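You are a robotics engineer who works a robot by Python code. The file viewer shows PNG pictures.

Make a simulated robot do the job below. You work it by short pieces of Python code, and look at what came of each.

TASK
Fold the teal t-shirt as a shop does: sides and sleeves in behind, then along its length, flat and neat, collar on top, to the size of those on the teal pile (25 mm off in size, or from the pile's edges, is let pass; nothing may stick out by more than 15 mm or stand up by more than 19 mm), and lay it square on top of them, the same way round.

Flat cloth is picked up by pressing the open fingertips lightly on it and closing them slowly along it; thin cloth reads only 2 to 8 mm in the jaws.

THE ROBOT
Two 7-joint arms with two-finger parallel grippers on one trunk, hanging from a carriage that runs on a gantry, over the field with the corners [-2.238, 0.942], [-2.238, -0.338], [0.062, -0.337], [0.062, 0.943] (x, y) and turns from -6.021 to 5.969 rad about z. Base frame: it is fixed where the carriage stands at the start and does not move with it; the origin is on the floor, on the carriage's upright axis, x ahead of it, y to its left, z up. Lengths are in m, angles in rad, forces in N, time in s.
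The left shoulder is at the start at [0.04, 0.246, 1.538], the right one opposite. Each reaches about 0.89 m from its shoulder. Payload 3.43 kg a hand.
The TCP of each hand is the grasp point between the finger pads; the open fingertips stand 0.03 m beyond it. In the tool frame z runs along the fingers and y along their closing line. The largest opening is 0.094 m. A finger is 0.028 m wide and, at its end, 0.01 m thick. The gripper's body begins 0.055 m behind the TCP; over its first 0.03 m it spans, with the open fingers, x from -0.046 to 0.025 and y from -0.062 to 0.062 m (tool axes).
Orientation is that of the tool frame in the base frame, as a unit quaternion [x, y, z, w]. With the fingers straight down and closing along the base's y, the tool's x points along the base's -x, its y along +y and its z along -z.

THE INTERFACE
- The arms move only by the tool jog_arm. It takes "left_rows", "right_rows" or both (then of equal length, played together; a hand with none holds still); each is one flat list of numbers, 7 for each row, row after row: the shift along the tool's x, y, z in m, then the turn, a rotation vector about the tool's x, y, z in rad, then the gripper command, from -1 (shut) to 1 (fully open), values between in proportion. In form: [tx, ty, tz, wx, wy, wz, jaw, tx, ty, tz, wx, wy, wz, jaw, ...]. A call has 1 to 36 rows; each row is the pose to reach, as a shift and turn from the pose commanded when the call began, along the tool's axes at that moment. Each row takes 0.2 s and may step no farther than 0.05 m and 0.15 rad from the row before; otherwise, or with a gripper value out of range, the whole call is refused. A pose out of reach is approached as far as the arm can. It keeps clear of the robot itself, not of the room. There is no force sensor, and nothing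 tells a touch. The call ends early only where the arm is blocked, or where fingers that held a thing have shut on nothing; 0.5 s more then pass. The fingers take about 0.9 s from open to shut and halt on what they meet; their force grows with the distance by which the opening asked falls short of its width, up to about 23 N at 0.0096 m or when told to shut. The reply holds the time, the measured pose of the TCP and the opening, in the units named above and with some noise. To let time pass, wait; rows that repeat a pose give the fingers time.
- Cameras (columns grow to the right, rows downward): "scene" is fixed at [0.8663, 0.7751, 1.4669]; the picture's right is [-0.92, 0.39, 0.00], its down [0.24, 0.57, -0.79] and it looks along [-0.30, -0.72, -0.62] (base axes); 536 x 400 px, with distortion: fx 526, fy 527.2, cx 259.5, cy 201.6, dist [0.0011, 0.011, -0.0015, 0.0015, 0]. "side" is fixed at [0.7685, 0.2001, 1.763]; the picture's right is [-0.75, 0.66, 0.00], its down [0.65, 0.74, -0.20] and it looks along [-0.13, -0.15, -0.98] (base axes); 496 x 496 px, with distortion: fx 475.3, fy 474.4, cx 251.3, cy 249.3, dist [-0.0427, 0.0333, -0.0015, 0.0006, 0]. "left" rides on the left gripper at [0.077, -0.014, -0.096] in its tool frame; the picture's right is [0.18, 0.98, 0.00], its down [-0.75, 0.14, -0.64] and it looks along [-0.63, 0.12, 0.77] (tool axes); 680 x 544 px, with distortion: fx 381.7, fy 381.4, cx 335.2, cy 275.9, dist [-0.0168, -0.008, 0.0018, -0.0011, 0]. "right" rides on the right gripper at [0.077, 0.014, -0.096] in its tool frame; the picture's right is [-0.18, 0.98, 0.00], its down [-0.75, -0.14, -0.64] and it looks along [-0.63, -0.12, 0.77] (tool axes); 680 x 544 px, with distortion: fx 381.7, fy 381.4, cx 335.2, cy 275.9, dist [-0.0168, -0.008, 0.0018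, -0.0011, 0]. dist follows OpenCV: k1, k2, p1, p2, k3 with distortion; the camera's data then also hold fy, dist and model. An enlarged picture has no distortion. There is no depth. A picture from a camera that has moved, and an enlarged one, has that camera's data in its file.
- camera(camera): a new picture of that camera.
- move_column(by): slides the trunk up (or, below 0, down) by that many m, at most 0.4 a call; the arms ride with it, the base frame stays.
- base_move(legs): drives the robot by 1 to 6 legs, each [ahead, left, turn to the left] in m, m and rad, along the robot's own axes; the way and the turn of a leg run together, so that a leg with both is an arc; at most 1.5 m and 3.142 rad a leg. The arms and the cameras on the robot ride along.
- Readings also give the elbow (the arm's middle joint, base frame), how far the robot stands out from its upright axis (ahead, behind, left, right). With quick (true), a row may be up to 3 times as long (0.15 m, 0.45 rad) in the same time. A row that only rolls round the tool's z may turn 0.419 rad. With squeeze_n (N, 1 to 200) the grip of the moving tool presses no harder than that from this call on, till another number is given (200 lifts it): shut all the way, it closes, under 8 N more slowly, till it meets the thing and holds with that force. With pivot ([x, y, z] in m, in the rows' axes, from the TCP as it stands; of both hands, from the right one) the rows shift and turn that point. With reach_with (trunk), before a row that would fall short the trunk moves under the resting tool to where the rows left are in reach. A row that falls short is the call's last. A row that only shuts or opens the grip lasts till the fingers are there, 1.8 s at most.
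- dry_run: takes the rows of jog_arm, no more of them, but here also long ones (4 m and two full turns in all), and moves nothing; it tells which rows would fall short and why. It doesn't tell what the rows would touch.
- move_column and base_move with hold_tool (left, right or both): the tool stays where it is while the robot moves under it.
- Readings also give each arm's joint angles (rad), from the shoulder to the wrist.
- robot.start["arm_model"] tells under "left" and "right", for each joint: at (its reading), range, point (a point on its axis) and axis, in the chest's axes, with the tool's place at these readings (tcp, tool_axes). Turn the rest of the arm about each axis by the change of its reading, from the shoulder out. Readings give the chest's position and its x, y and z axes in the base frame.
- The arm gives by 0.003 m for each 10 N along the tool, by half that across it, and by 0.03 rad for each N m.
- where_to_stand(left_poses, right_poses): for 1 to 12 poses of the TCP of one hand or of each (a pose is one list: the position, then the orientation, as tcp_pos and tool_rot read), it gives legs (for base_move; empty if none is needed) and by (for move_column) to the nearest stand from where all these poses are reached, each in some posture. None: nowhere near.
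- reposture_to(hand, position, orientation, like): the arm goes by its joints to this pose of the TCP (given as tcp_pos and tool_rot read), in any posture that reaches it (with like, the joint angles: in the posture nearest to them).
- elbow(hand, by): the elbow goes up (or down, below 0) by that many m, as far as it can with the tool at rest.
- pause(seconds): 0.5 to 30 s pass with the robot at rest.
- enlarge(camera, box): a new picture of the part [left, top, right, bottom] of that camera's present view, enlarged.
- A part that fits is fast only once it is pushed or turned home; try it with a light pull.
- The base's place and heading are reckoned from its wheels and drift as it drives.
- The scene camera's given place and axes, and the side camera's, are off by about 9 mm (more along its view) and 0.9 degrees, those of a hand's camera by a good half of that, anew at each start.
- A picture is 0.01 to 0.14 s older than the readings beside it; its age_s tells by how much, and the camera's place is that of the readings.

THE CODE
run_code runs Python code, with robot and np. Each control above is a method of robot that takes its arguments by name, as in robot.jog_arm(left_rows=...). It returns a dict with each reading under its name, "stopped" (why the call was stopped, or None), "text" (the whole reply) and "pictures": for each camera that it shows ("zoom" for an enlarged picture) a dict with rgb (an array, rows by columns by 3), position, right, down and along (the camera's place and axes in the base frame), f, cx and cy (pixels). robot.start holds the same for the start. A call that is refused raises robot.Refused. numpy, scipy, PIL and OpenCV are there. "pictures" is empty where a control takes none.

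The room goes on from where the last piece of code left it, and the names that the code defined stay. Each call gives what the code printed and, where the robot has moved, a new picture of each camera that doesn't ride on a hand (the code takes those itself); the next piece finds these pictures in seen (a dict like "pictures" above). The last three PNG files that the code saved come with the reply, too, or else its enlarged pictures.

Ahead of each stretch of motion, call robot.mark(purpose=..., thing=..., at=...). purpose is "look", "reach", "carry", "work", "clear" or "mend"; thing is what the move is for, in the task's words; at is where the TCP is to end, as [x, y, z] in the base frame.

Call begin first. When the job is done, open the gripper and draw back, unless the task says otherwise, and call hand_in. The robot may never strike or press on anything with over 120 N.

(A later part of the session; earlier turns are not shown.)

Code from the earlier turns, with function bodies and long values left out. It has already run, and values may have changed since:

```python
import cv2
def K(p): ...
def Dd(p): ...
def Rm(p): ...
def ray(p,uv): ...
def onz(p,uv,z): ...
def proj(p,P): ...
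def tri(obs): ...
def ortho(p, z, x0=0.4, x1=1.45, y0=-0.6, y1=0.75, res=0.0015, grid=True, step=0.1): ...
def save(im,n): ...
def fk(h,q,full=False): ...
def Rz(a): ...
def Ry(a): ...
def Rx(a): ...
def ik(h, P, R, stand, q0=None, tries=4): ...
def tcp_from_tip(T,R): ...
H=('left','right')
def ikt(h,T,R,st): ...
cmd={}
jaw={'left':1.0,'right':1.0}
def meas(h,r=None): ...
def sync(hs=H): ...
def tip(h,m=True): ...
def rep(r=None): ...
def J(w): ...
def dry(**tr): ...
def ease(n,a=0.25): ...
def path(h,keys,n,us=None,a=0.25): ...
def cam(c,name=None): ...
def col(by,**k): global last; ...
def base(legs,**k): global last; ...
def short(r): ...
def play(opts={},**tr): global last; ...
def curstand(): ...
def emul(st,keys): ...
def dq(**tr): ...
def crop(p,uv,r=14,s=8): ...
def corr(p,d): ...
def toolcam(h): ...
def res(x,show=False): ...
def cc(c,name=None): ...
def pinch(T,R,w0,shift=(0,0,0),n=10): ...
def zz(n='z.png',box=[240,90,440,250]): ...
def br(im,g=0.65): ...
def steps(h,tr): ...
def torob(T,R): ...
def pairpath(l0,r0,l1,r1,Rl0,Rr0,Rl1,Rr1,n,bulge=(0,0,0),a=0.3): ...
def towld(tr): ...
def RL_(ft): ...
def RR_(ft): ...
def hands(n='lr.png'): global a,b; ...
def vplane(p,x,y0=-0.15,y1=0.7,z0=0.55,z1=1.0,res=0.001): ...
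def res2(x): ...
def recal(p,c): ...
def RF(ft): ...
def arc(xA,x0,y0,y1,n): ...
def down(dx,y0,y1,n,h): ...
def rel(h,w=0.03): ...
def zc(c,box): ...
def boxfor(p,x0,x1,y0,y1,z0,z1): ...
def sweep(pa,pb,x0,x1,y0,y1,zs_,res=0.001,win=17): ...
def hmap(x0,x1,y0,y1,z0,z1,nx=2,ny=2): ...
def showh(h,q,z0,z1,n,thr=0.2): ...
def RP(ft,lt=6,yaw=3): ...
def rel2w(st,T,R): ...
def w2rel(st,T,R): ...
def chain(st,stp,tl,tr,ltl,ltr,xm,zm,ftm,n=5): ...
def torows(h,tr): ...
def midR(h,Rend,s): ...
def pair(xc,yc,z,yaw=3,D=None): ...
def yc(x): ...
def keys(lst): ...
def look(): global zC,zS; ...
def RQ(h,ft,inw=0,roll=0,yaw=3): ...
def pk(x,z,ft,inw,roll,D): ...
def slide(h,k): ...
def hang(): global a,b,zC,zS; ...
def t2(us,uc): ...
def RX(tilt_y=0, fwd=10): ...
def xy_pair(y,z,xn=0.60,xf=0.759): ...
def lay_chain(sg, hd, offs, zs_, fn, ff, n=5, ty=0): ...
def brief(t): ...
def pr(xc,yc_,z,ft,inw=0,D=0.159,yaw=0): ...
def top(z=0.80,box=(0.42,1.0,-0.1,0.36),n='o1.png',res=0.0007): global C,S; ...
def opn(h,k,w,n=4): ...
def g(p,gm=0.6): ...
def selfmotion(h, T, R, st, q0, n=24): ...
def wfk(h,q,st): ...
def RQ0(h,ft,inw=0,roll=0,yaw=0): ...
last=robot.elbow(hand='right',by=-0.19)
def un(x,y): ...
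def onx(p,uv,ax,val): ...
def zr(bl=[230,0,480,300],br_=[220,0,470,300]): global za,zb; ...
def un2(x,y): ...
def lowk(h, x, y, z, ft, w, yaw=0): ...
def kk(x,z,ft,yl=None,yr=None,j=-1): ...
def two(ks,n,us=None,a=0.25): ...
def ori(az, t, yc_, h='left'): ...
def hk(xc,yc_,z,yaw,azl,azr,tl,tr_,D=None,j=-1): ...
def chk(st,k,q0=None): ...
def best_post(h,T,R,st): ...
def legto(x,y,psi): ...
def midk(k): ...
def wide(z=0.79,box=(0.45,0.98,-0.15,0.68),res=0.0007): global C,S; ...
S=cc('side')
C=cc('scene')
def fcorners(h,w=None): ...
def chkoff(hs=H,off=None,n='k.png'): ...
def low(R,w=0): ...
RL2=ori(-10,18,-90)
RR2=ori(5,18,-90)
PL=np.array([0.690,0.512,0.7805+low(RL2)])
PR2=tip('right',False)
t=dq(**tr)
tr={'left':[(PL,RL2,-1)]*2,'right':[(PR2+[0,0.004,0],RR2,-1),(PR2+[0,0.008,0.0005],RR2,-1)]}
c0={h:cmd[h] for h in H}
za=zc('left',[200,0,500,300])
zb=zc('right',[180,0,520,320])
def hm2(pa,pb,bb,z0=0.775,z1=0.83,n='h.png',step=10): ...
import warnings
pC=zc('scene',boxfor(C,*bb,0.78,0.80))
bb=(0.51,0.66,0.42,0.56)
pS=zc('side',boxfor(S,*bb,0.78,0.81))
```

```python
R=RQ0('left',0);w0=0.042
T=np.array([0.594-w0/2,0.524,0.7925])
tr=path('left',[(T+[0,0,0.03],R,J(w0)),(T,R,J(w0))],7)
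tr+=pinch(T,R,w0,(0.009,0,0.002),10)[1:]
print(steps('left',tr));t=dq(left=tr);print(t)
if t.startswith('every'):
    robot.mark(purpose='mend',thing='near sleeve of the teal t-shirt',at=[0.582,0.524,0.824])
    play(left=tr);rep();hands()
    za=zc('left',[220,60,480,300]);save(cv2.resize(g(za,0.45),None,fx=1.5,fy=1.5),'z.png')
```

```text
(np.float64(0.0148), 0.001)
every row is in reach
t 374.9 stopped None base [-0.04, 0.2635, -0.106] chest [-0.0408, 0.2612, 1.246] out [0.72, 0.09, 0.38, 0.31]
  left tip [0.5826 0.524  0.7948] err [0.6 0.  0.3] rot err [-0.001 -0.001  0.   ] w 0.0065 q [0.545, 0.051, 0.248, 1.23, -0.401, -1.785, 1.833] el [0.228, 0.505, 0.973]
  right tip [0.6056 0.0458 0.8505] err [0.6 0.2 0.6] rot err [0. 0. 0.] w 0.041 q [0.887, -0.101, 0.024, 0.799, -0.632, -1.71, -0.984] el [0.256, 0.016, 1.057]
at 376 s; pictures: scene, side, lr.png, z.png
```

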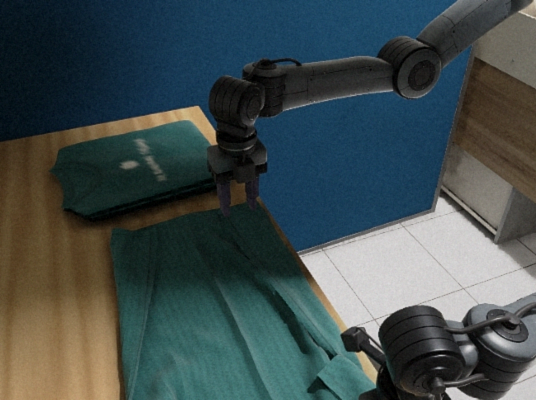

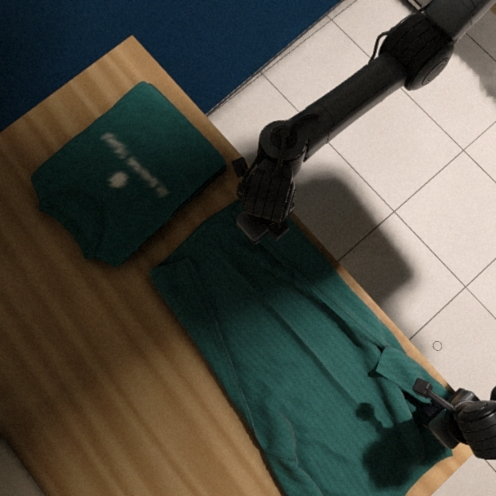

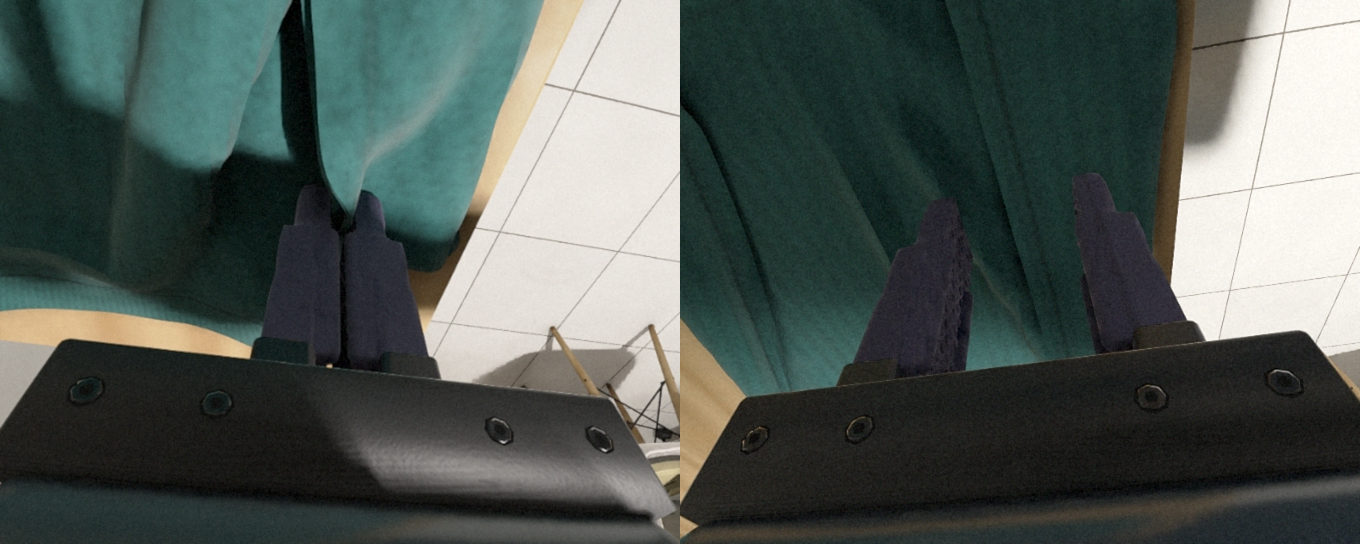

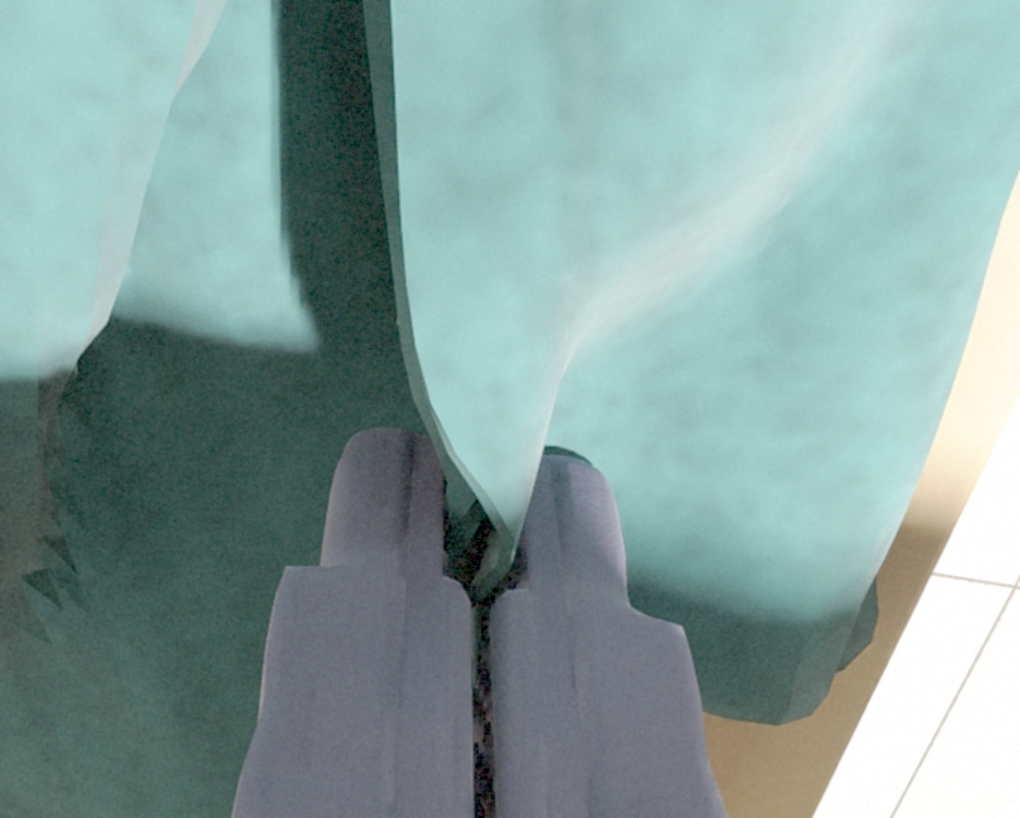

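```python
T=tip('left',False)
tr=path('left',[(T+[-0.008,0,0.035],RQ0('left',8),-1)],5)
play(left=tr);rep();hands()
za=zc('left',[220,40,500,300]);save(cv2.resize(g(za,0.4),None,fx=1.5,fy=1.5),'z.png')
pS=zc('side',[350,300,496,480]);save(br(cv2.resize(pS['rgb'],None,fx=1.6,fy=1.6),0.45),'s.png')
```

```text
t 379.5 stopped None base [-0.04, 0.2635, -0.106] chest [-0.0407, 0.2612, 1.246] out [0.72, 0.09, 0.38, 0.31]
  left tip [0.5745 0.524  0.83  ] err [0.5 0.  0.5] rot err [-0.     0.001  0.   ] w 0.0065 q [0.45, 0.009, 0.278, 1.478, -0.417, -1.796, 1.817] el [0.2, 0.495, 0.954]
  right tip [0.6057 0.0458 0.8506] err [0.7 0.2 0.7] rot err [0. 0. 0.] w 0.041 q [0.888, -0.101, 0.024, 0.799, -0.632, -1.71, -0.984] el [0.256, 0.016, 1.057]
at 380 s; pictures: scene, side, lr.png, z.png, s.png
```

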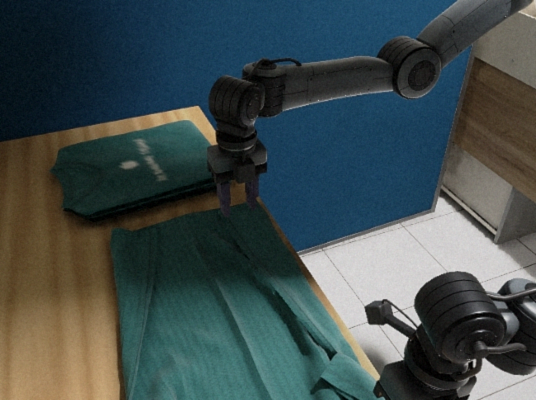

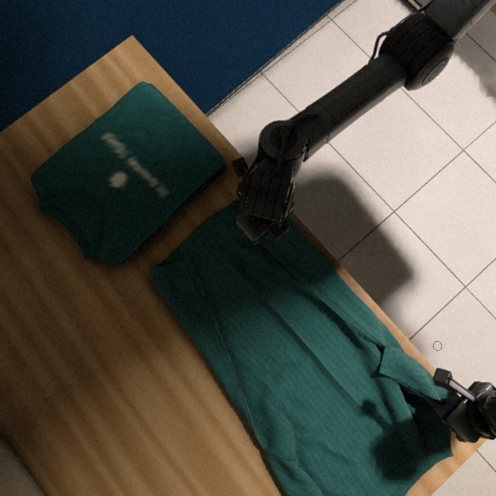

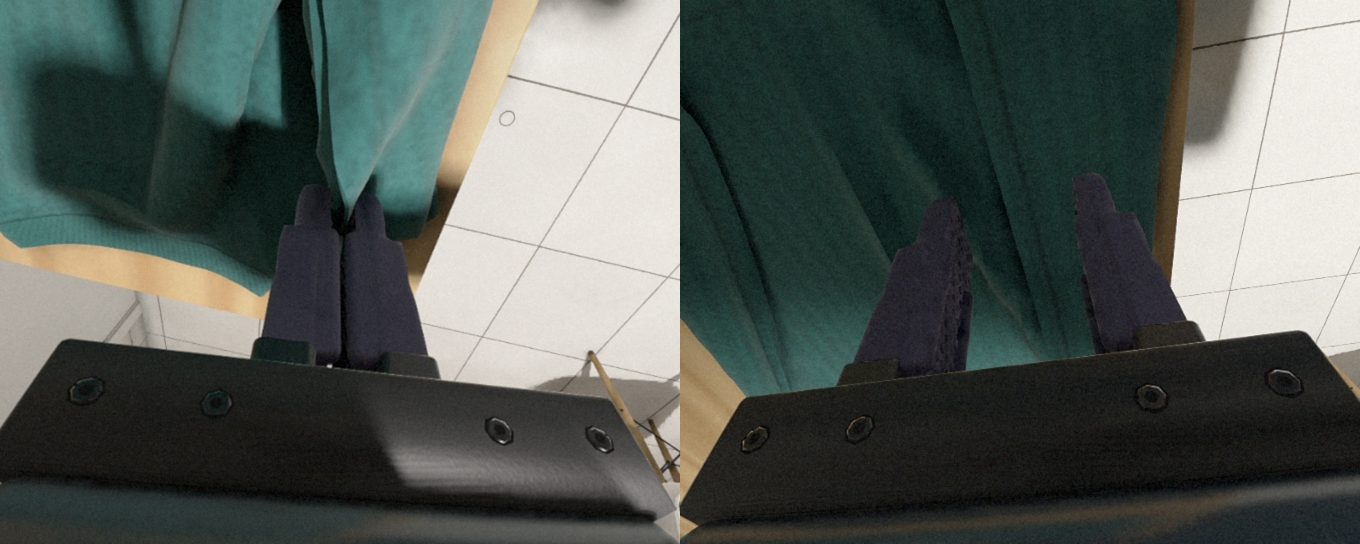

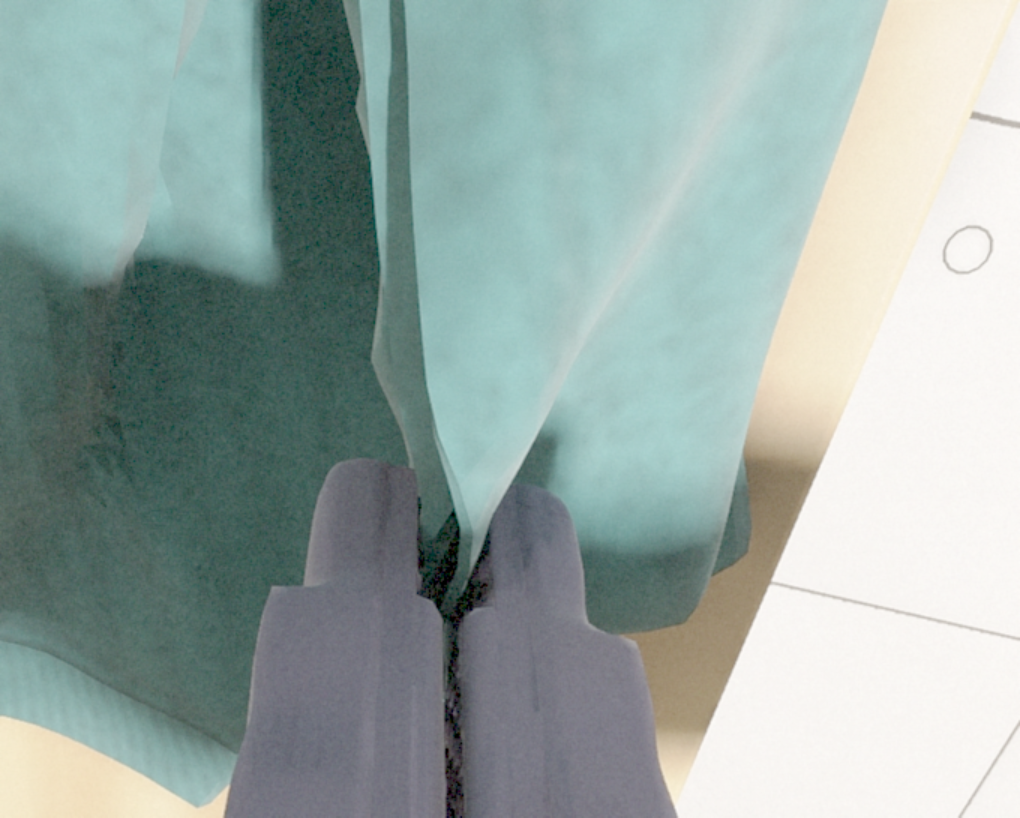

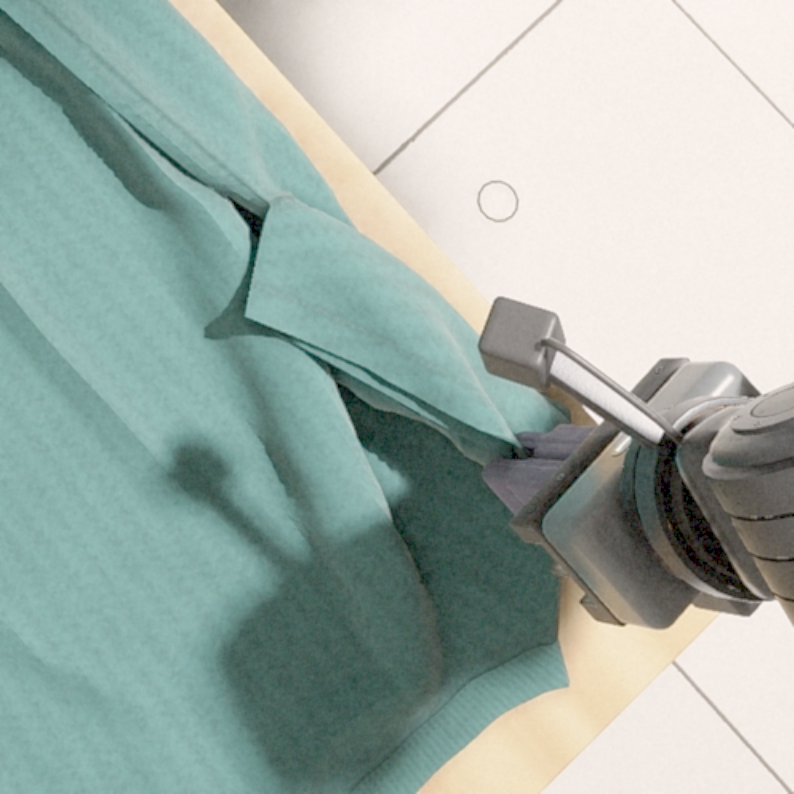

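```python
tr=path('left',[((0.525,0.524,0.852),RQ0('left',28),-1),((0.47,0.524,0.828),RQ0('left',48),-1),((0.447,0.524,0.797),RQ0('left',60),-1)],14)
print(steps('left',tr));t=dq(left=tr);print(t)
if t.startswith('every'):
    robot.mark(purpose='mend',thing='near shoulder of the teal t-shirt',at=[0.42,0.524,0.812])
    play(left=tr);rep();hands();wide(box=(0.36,0.95,-0.12,0.68))
```

```text
(np.float64(0.0172), 0.09)
every row is in reach
t 382.9 stopped None base [-0.04, 0.2635, -0.106] chest [-0.0406, 0.2613, 1.246] out [0.72, 0.16, 0.37, 0.31]
  left tip [0.4473 0.5244 0.7977] err [0.4 0.4 0.8] rot err [0.001 0.003 0.001] w 0.005 q [-0.503, 0.194, 0.009, 2.075, 0.094, -0.546, 1.77] el [-0.1, 0.581, 0.94]
  right tip [0.6058 0.0458 0.8506] err [0.8 0.2 0.7] rot err [0. 0. 0.] w 0.041 q [0.887, -0.101, 0.024, 0.799, -0.632, -1.71, -0.984] el [0.256, 0.016, 1.057]
at 383 s; pictures: scene, side, lr.png, o1.png, c.png
```

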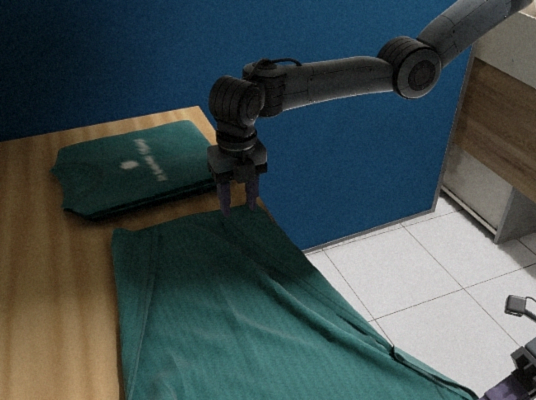

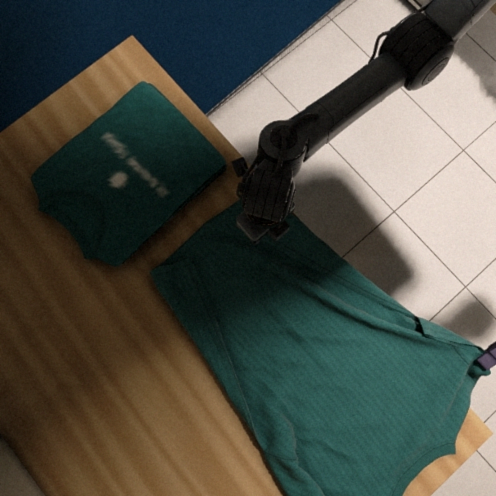

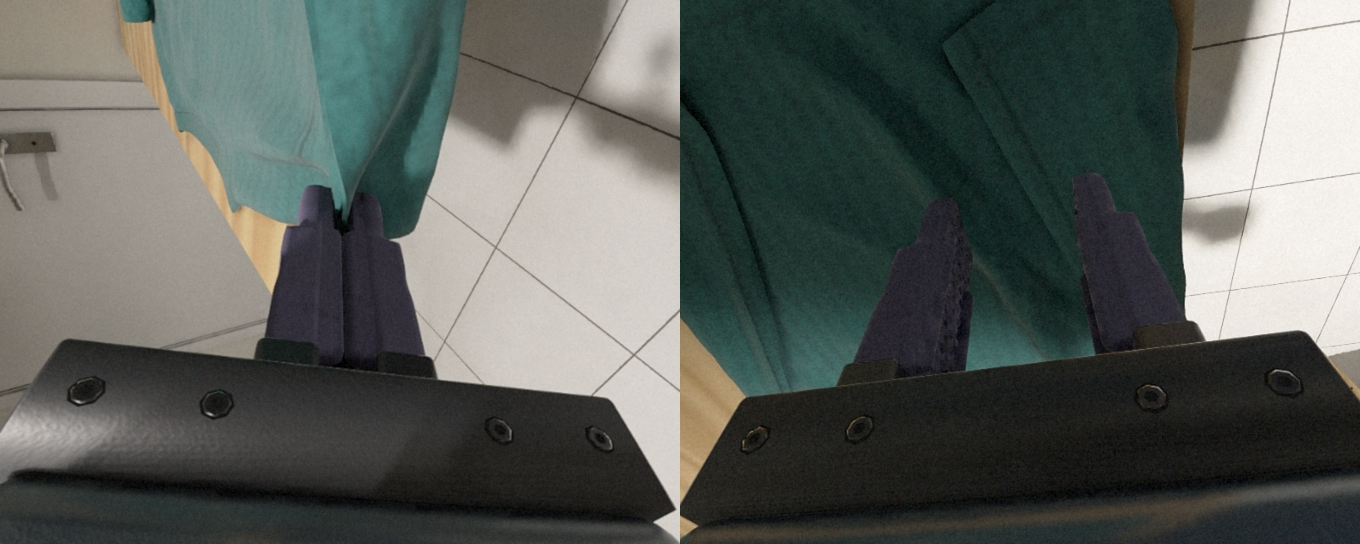

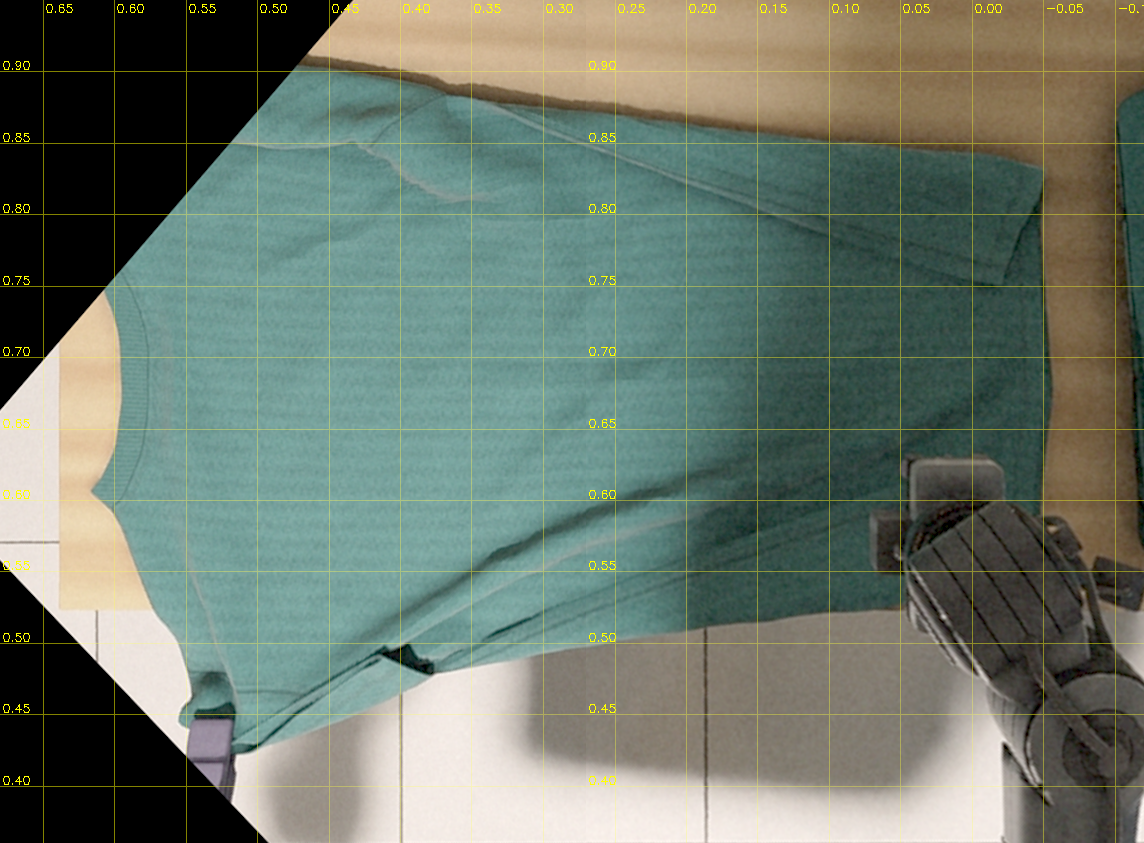

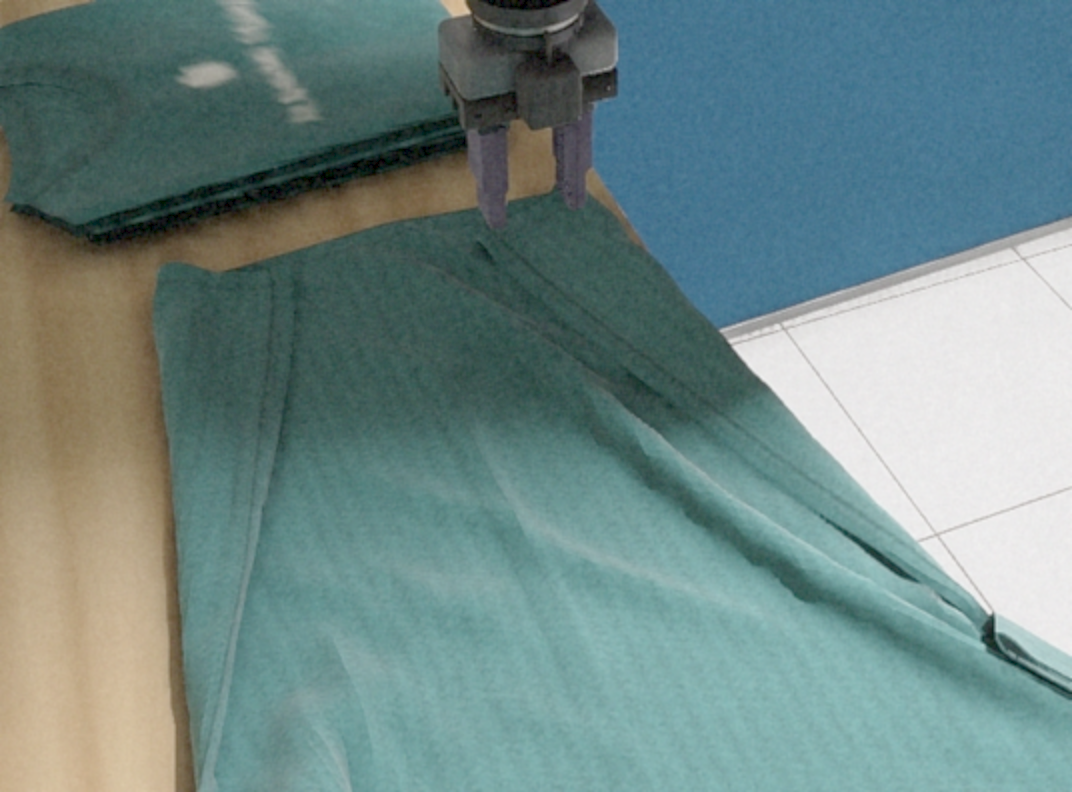

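```python
tr=path('left',[((0.478,0.524,0.850),RQ0('left',46),-1),((0.544,0.524,0.874),RQ0('left',26),-1),((0.608,0.524,0.848),RQ0('left',9),-1),((0.634,0.524,0.803),RQ0('left',0),-1)],16)
print(steps('left',tr));t=dq(left=tr);print(t)
if t.startswith('every'):
    robot.mark(purpose='work',thing='near side and sleeve of the teal t-shirt',at=[0.634,0.524,0.833])
    play(left=tr);rep();hands();wide(box=(0.45,0.95,-0.12,0.68))
```

```text
(np.float64(0.0245), 0.1)
every row is in reach
t 386.9 stopped None base [-0.04, 0.2635, -0.106] chest [-0.0409, 0.2612, 1.2462] out [0.72, 0.09, 0.4, 0.31]
  left tip [0.6344 0.5241 0.8032] err [0.5 0.1 0.2] rot err [0.    0.003 0.003] w 0.0047 q [0.744, 0.113, 0.19, 0.915, -0.457, -1.677, 1.916] el [0.279, 0.519, 1.02]
  right tip [0.6055 0.0457 0.8505] err [0.5 0.1 0.6] rot err [0. 0. 0.] w 0.041 q [0.887, -0.101, 0.024, 0.799, -0.632, -1.71, -0.984] el [0.256, 0.016, 1.058]
at 388 s; pictures: scene, side, lr.png, o1.png, c.png
```

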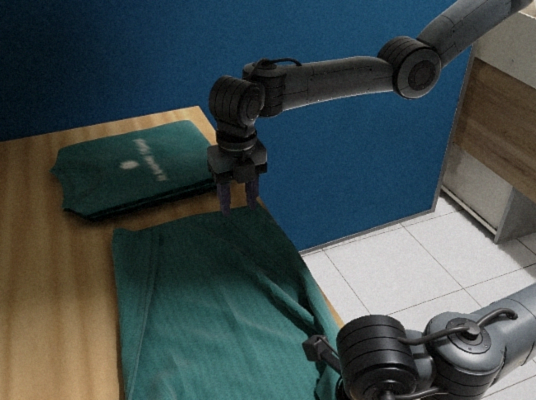

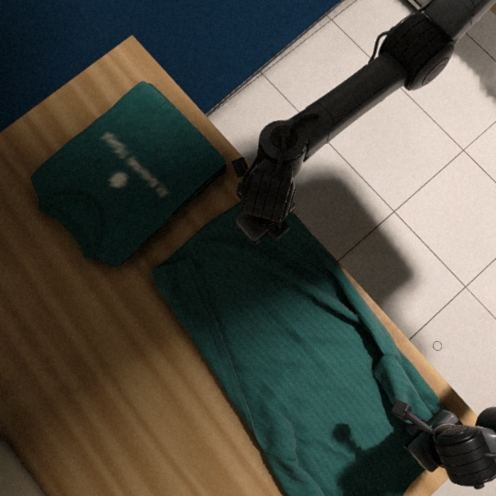

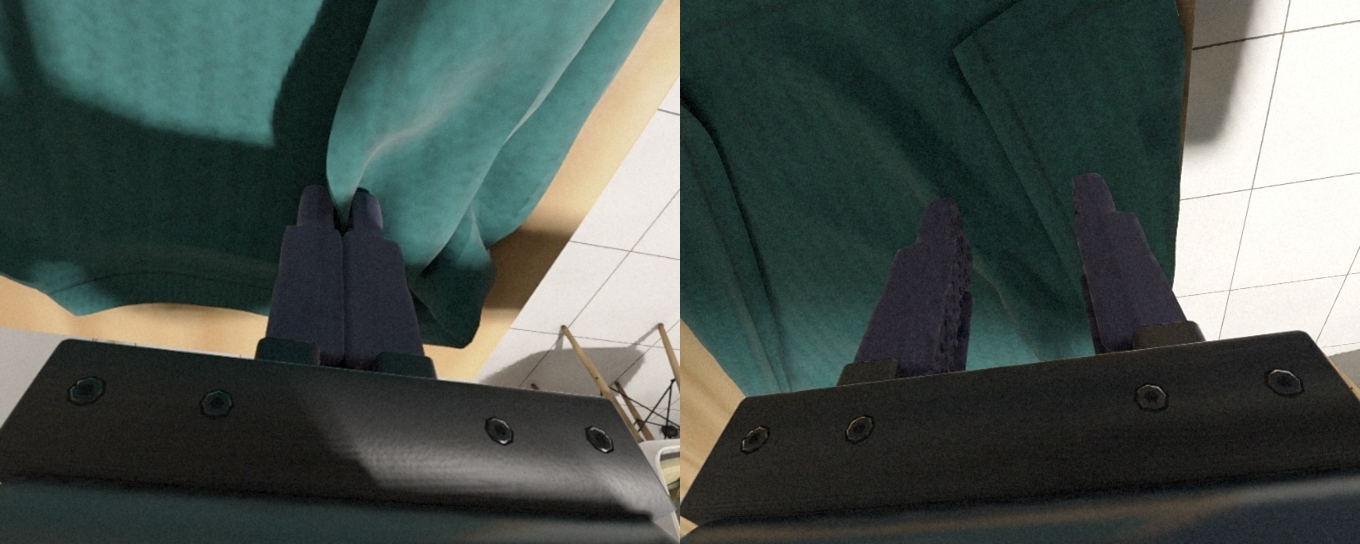

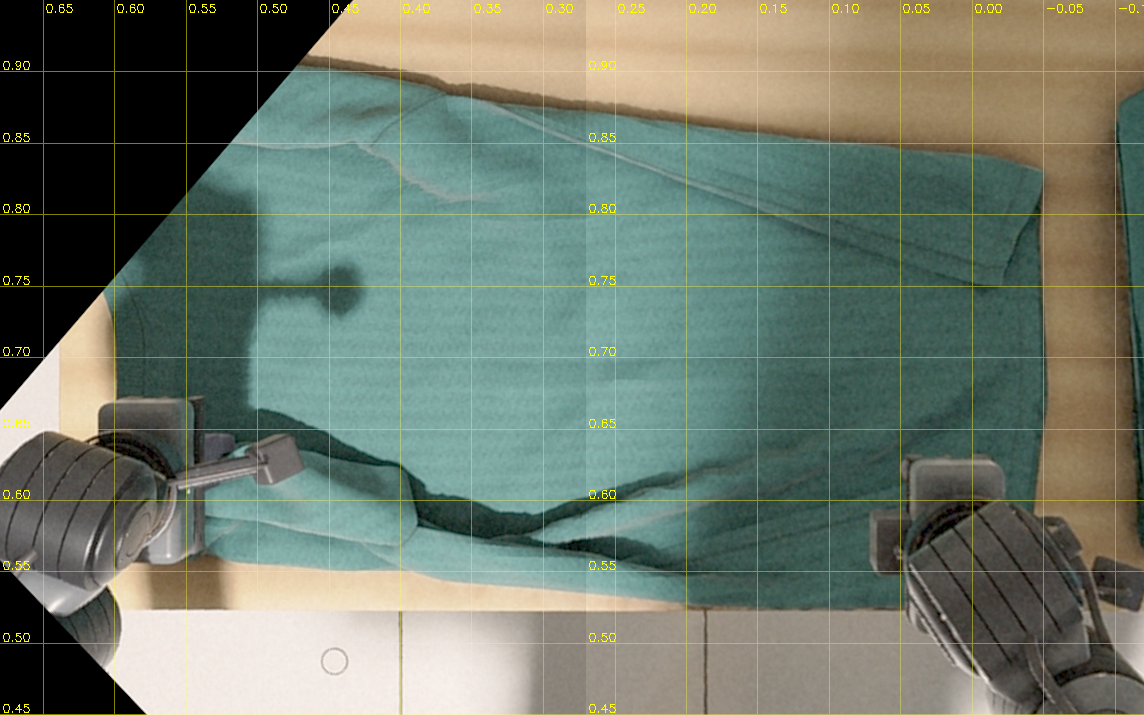

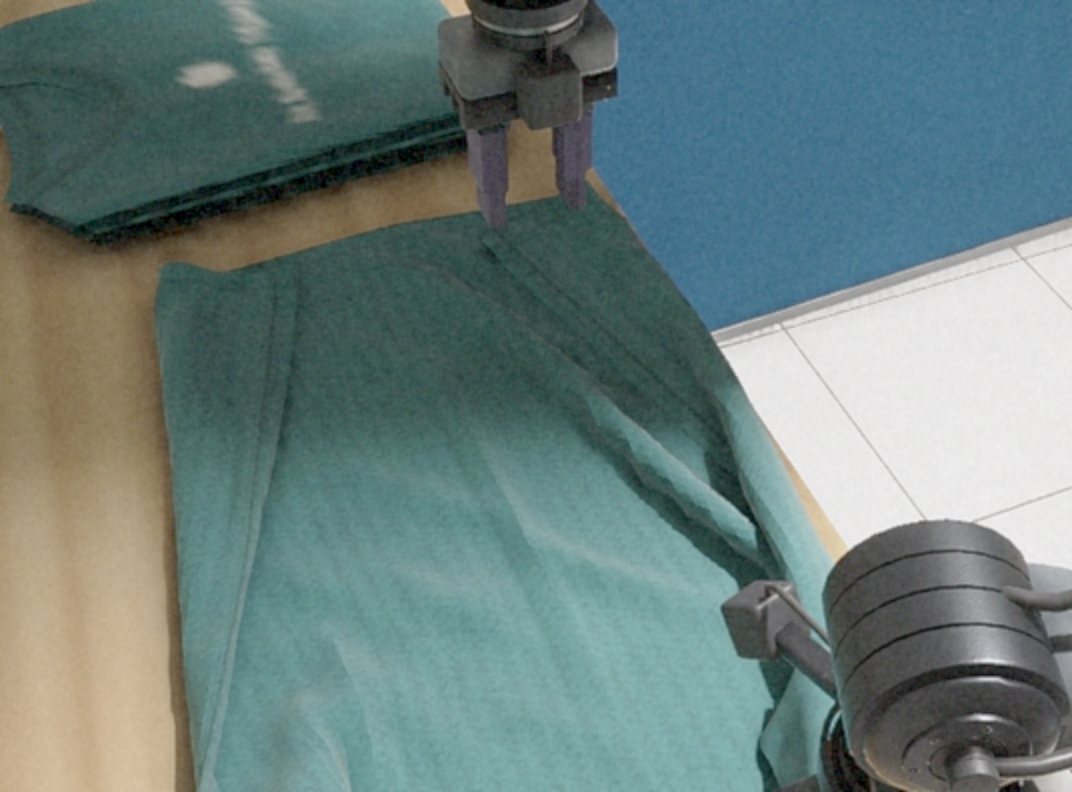

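```python
T=tip('left',False);R=cmd['left'][1]
robot.mark(purpose='mend',thing='near sleeve of the teal t-shirt',at=[0.634,0.524,0.833])
tr=[(T+[0.001,0,0],R,J(0.013))]*2
play(left=tr);rep();hands()
za=zc('left',[220,40,520,340]);save(cv2.resize(g(za,0.4),None,fx=1.5,fy=1.5),'z.png')
```

```text
t 389.0 stopped None base [-0.04, 0.2635, -0.106] chest [-0.0408, 0.2612, 1.2462] out [0.72, 0.09, 0.4, 0.31]
  left tip [0.6355 0.5238 0.8035] err [ 0.5 -0.2  0.5] rot err [0.001 0.001 0.003] w 0.013 q [0.747, 0.115, 0.188, 0.909, -0.456, -1.674, 1.916] el [0.28, 0.519, 1.021]
  right tip [0.6057 0.0458 0.8505] err [0.7 0.2 0.6] rot err [0. 0. 0.] w 0.041 q [0.887, -0.101, 0.024, 0.799, -0.632, -1.71, -0.984] el [0.256, 0.016, 1.058]
at 389 s; pictures: scene, side, lr.png, z.png
```

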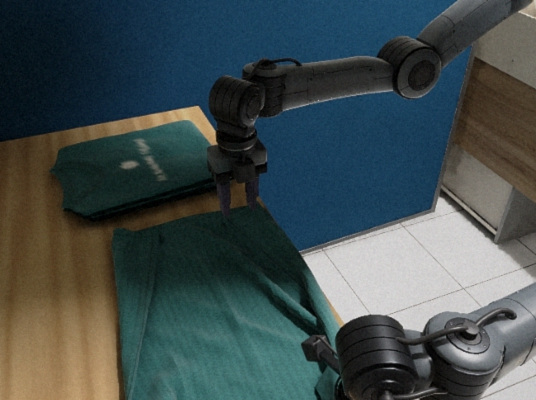

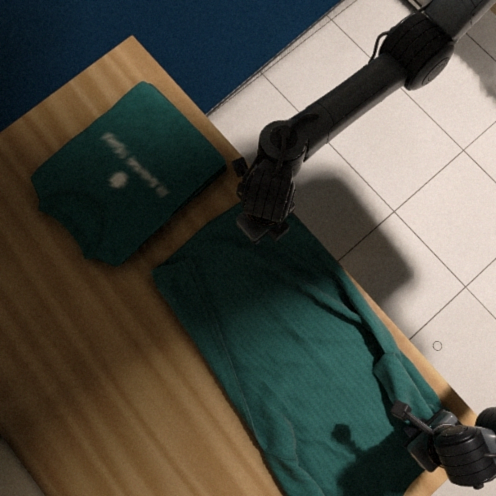

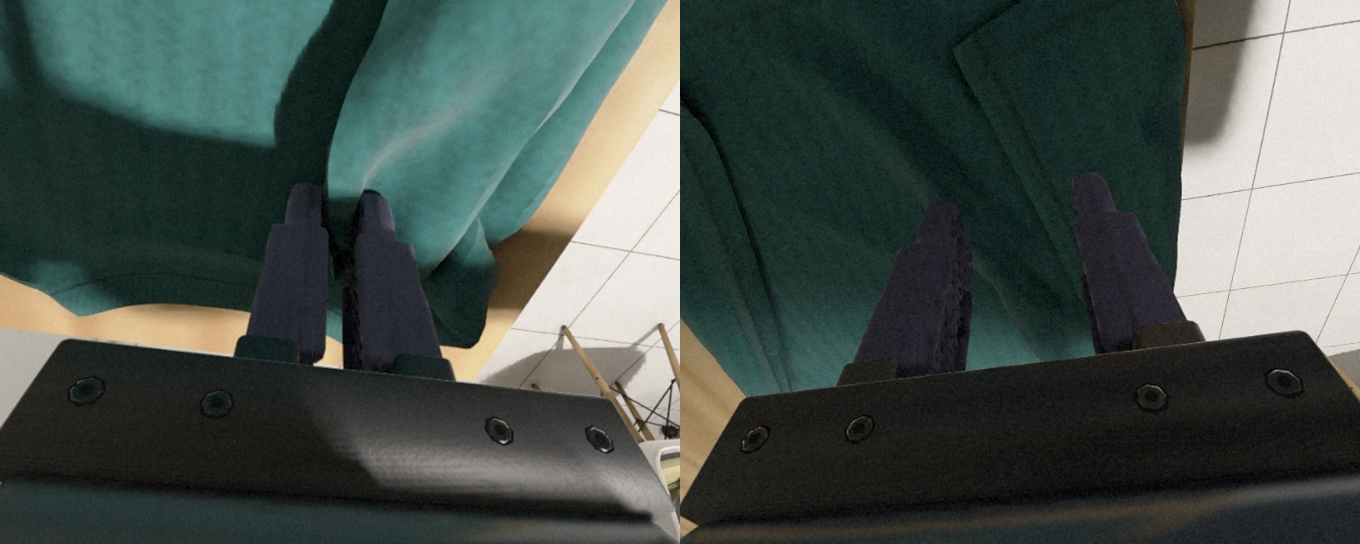

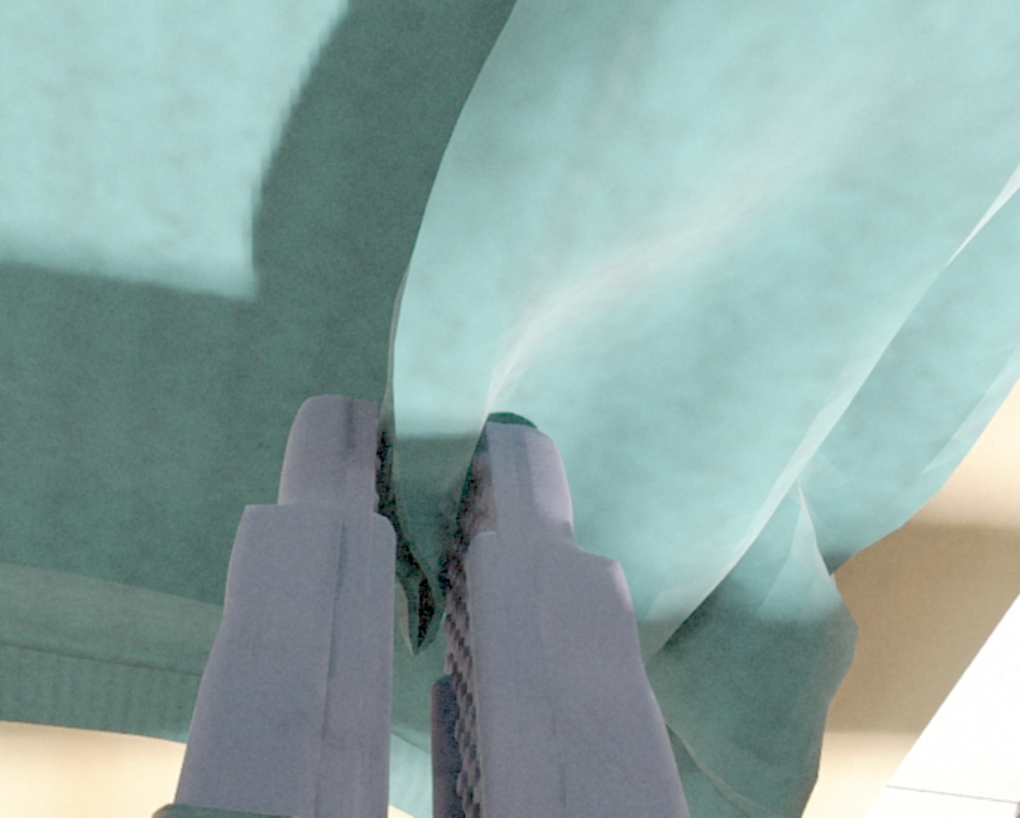

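```python
T=tip('left',False)
tr=[(T+[0,0,0.003],R,J(0.013)),(T+[0,0,0.006],R,J(0.013)),(T+[0,0,0.006],R,-1),(T+[0,0,0.006],R,-1)]
play(left=tr);rep();hands()
za=zc('left',[220,40,520,340]);save(cv2.resize(g(za,0.4),None,fx=1.5,fy=1.5),'z.png')
```

```text
t 395.4 stopped None base [-0.04, 0.2635, -0.106] chest [-0.0408, 0.2612, 1.2462] out [0.72, 0.09, 0.4, 0.31]
  left tip [0.6353 0.5238 0.8095] err [ 0.3 -0.2  0.5] rot err [0.001 0.001 0.003] w 0.0058 q [0.747, 0.112, 0.195, 0.927, -0.457, -1.693, 1.915] el [0.28, 0.518, 1.021]
  right tip [0.6056 0.0458 0.8505] err [0.6 0.2 0.6] rot err [0. 0. 0.] w 0.041 q [0.887, -0.101, 0.024, 0.799, -0.632, -1.71, -0.984] el [0.256, 0.016, 1.058]
at 395 s; pictures: scene, side, lr.png, z.png
```

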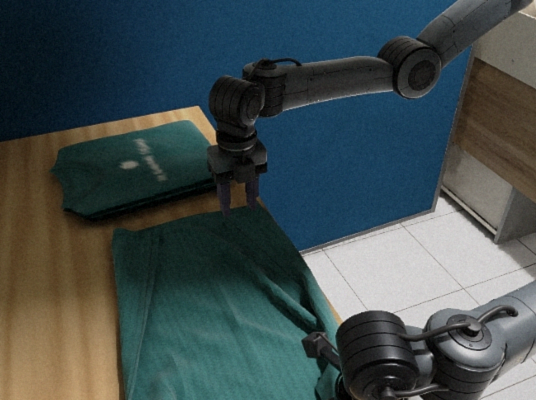

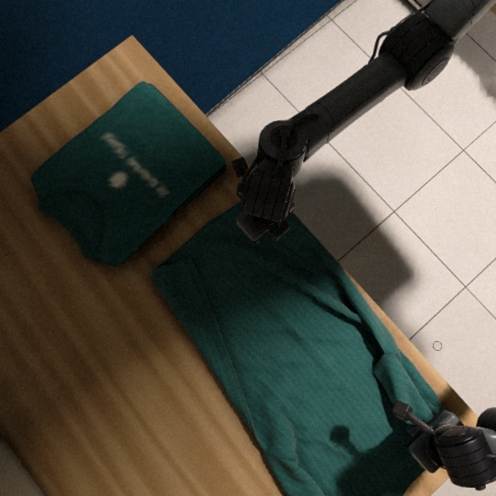

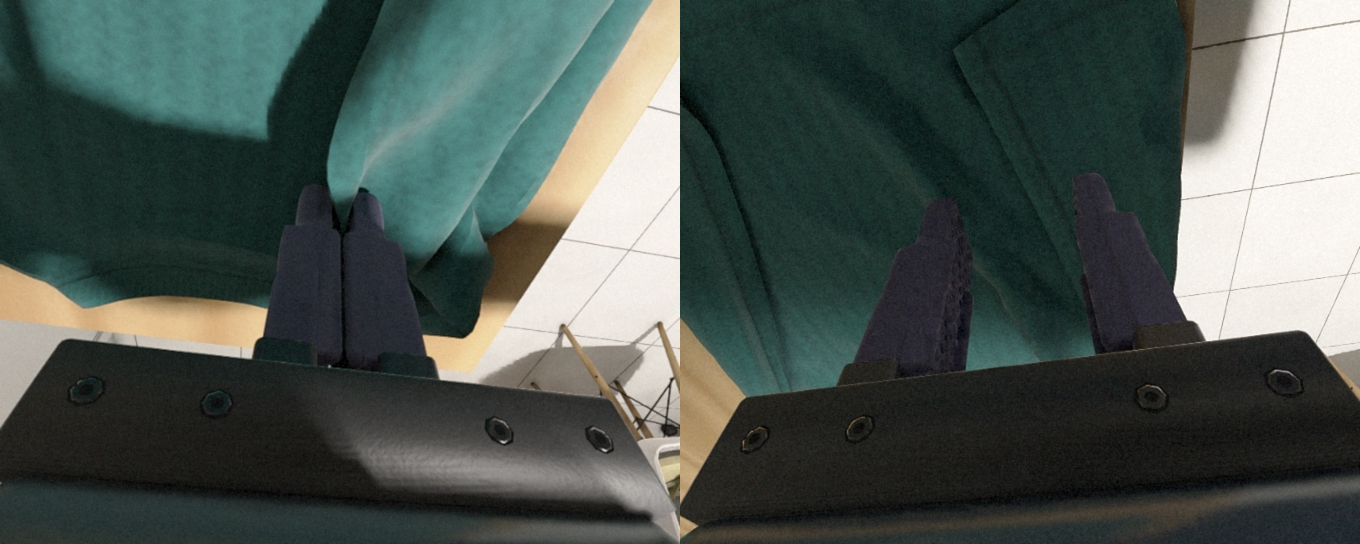

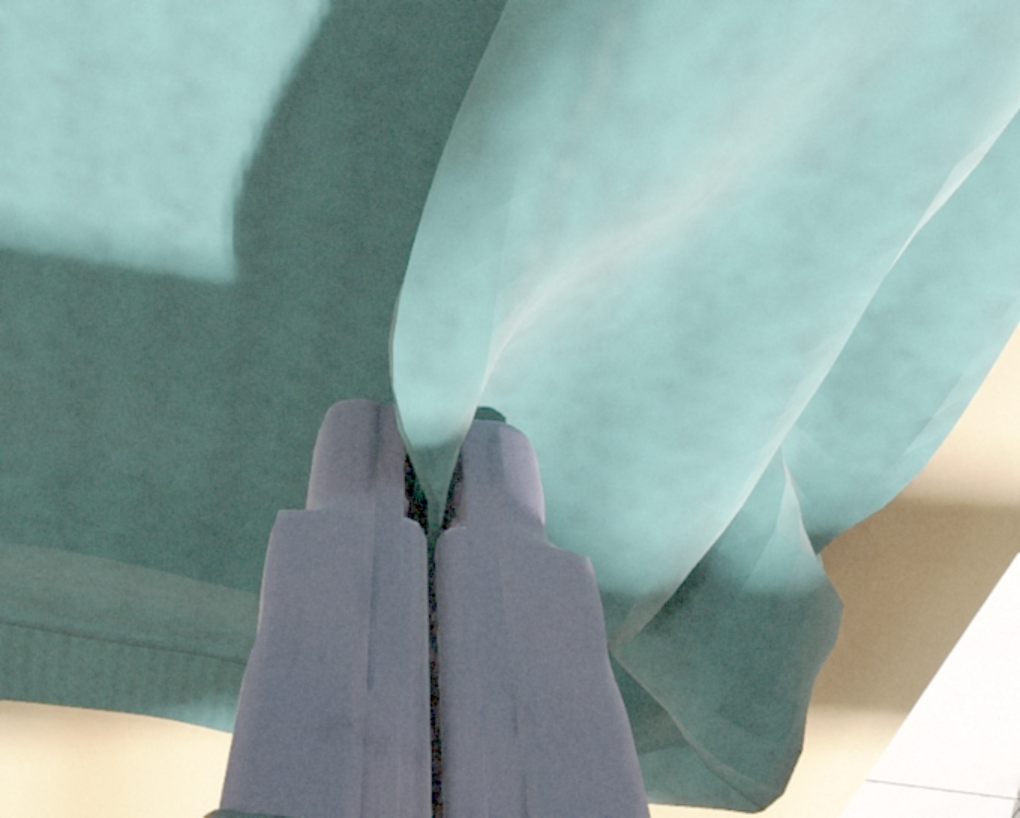

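```python
T=tip('left',False)
tr=[(T+[0.002,0,-0.004],R,J(0.025)),(T+[0.008,0,-0.004],R,J(0.045)),(T+[0.012,0,0.002],R,J(0.05))]
c0=cmd['left'];cmd['left']=(tcp_from_tip(tr[-1][0],R),R);j0=jaw['left'];jaw['left']=J(0.05)
tr+=path('left',[(T+[0.012,-0.005,0.04],R,J(0.05)),((0.635,0.47,0.875),RQ0('left',8),J(0.05))],8);cmd['left']=c0;jaw['left']=j0
t=dq(left=tr);print(t)
if t.startswith('every'):
    play(left=tr);rep();hands()
    pS=zc('side',[300,260,496,480]);save(br(cv2.resize(pS['rgb'],None,fx=2,fy=2),0.45),'s.png')
    p=zc('scene',[200,230,420,400]);save(br(cv2.resize(p['rgb'],None,fx=2,fy=2),0.45),'c.png')
```

```text
every row is in reach
t 398.0 stopped None base [-0.04, 0.2635, -0.106] chest [-0.0409, 0.2612, 1.2455] out [0.72, 0.09, 0.36, 0.31]
  left tip [0.6347 0.47   0.8753] err [-0.2  0.2  0.3] rot err [-0.006  0.004  0.001] w 0.05 q [0.688, -0.002, 0.208, 1.23, -0.548, -1.801, 2.039] el [0.263, 0.482, 1.003]
  right tip [0.6056 0.0458 0.8506] err [0.6 0.2 0.7] rot err [0. 0. 0.] w 0.041 q [0.888, -0.103, 0.026, 0.799, -0.632, -1.712, -0.984] el [0.256, 0.016, 1.057]
at 398 s; pictures: scene, side, lr.png, s.png, c.png
```

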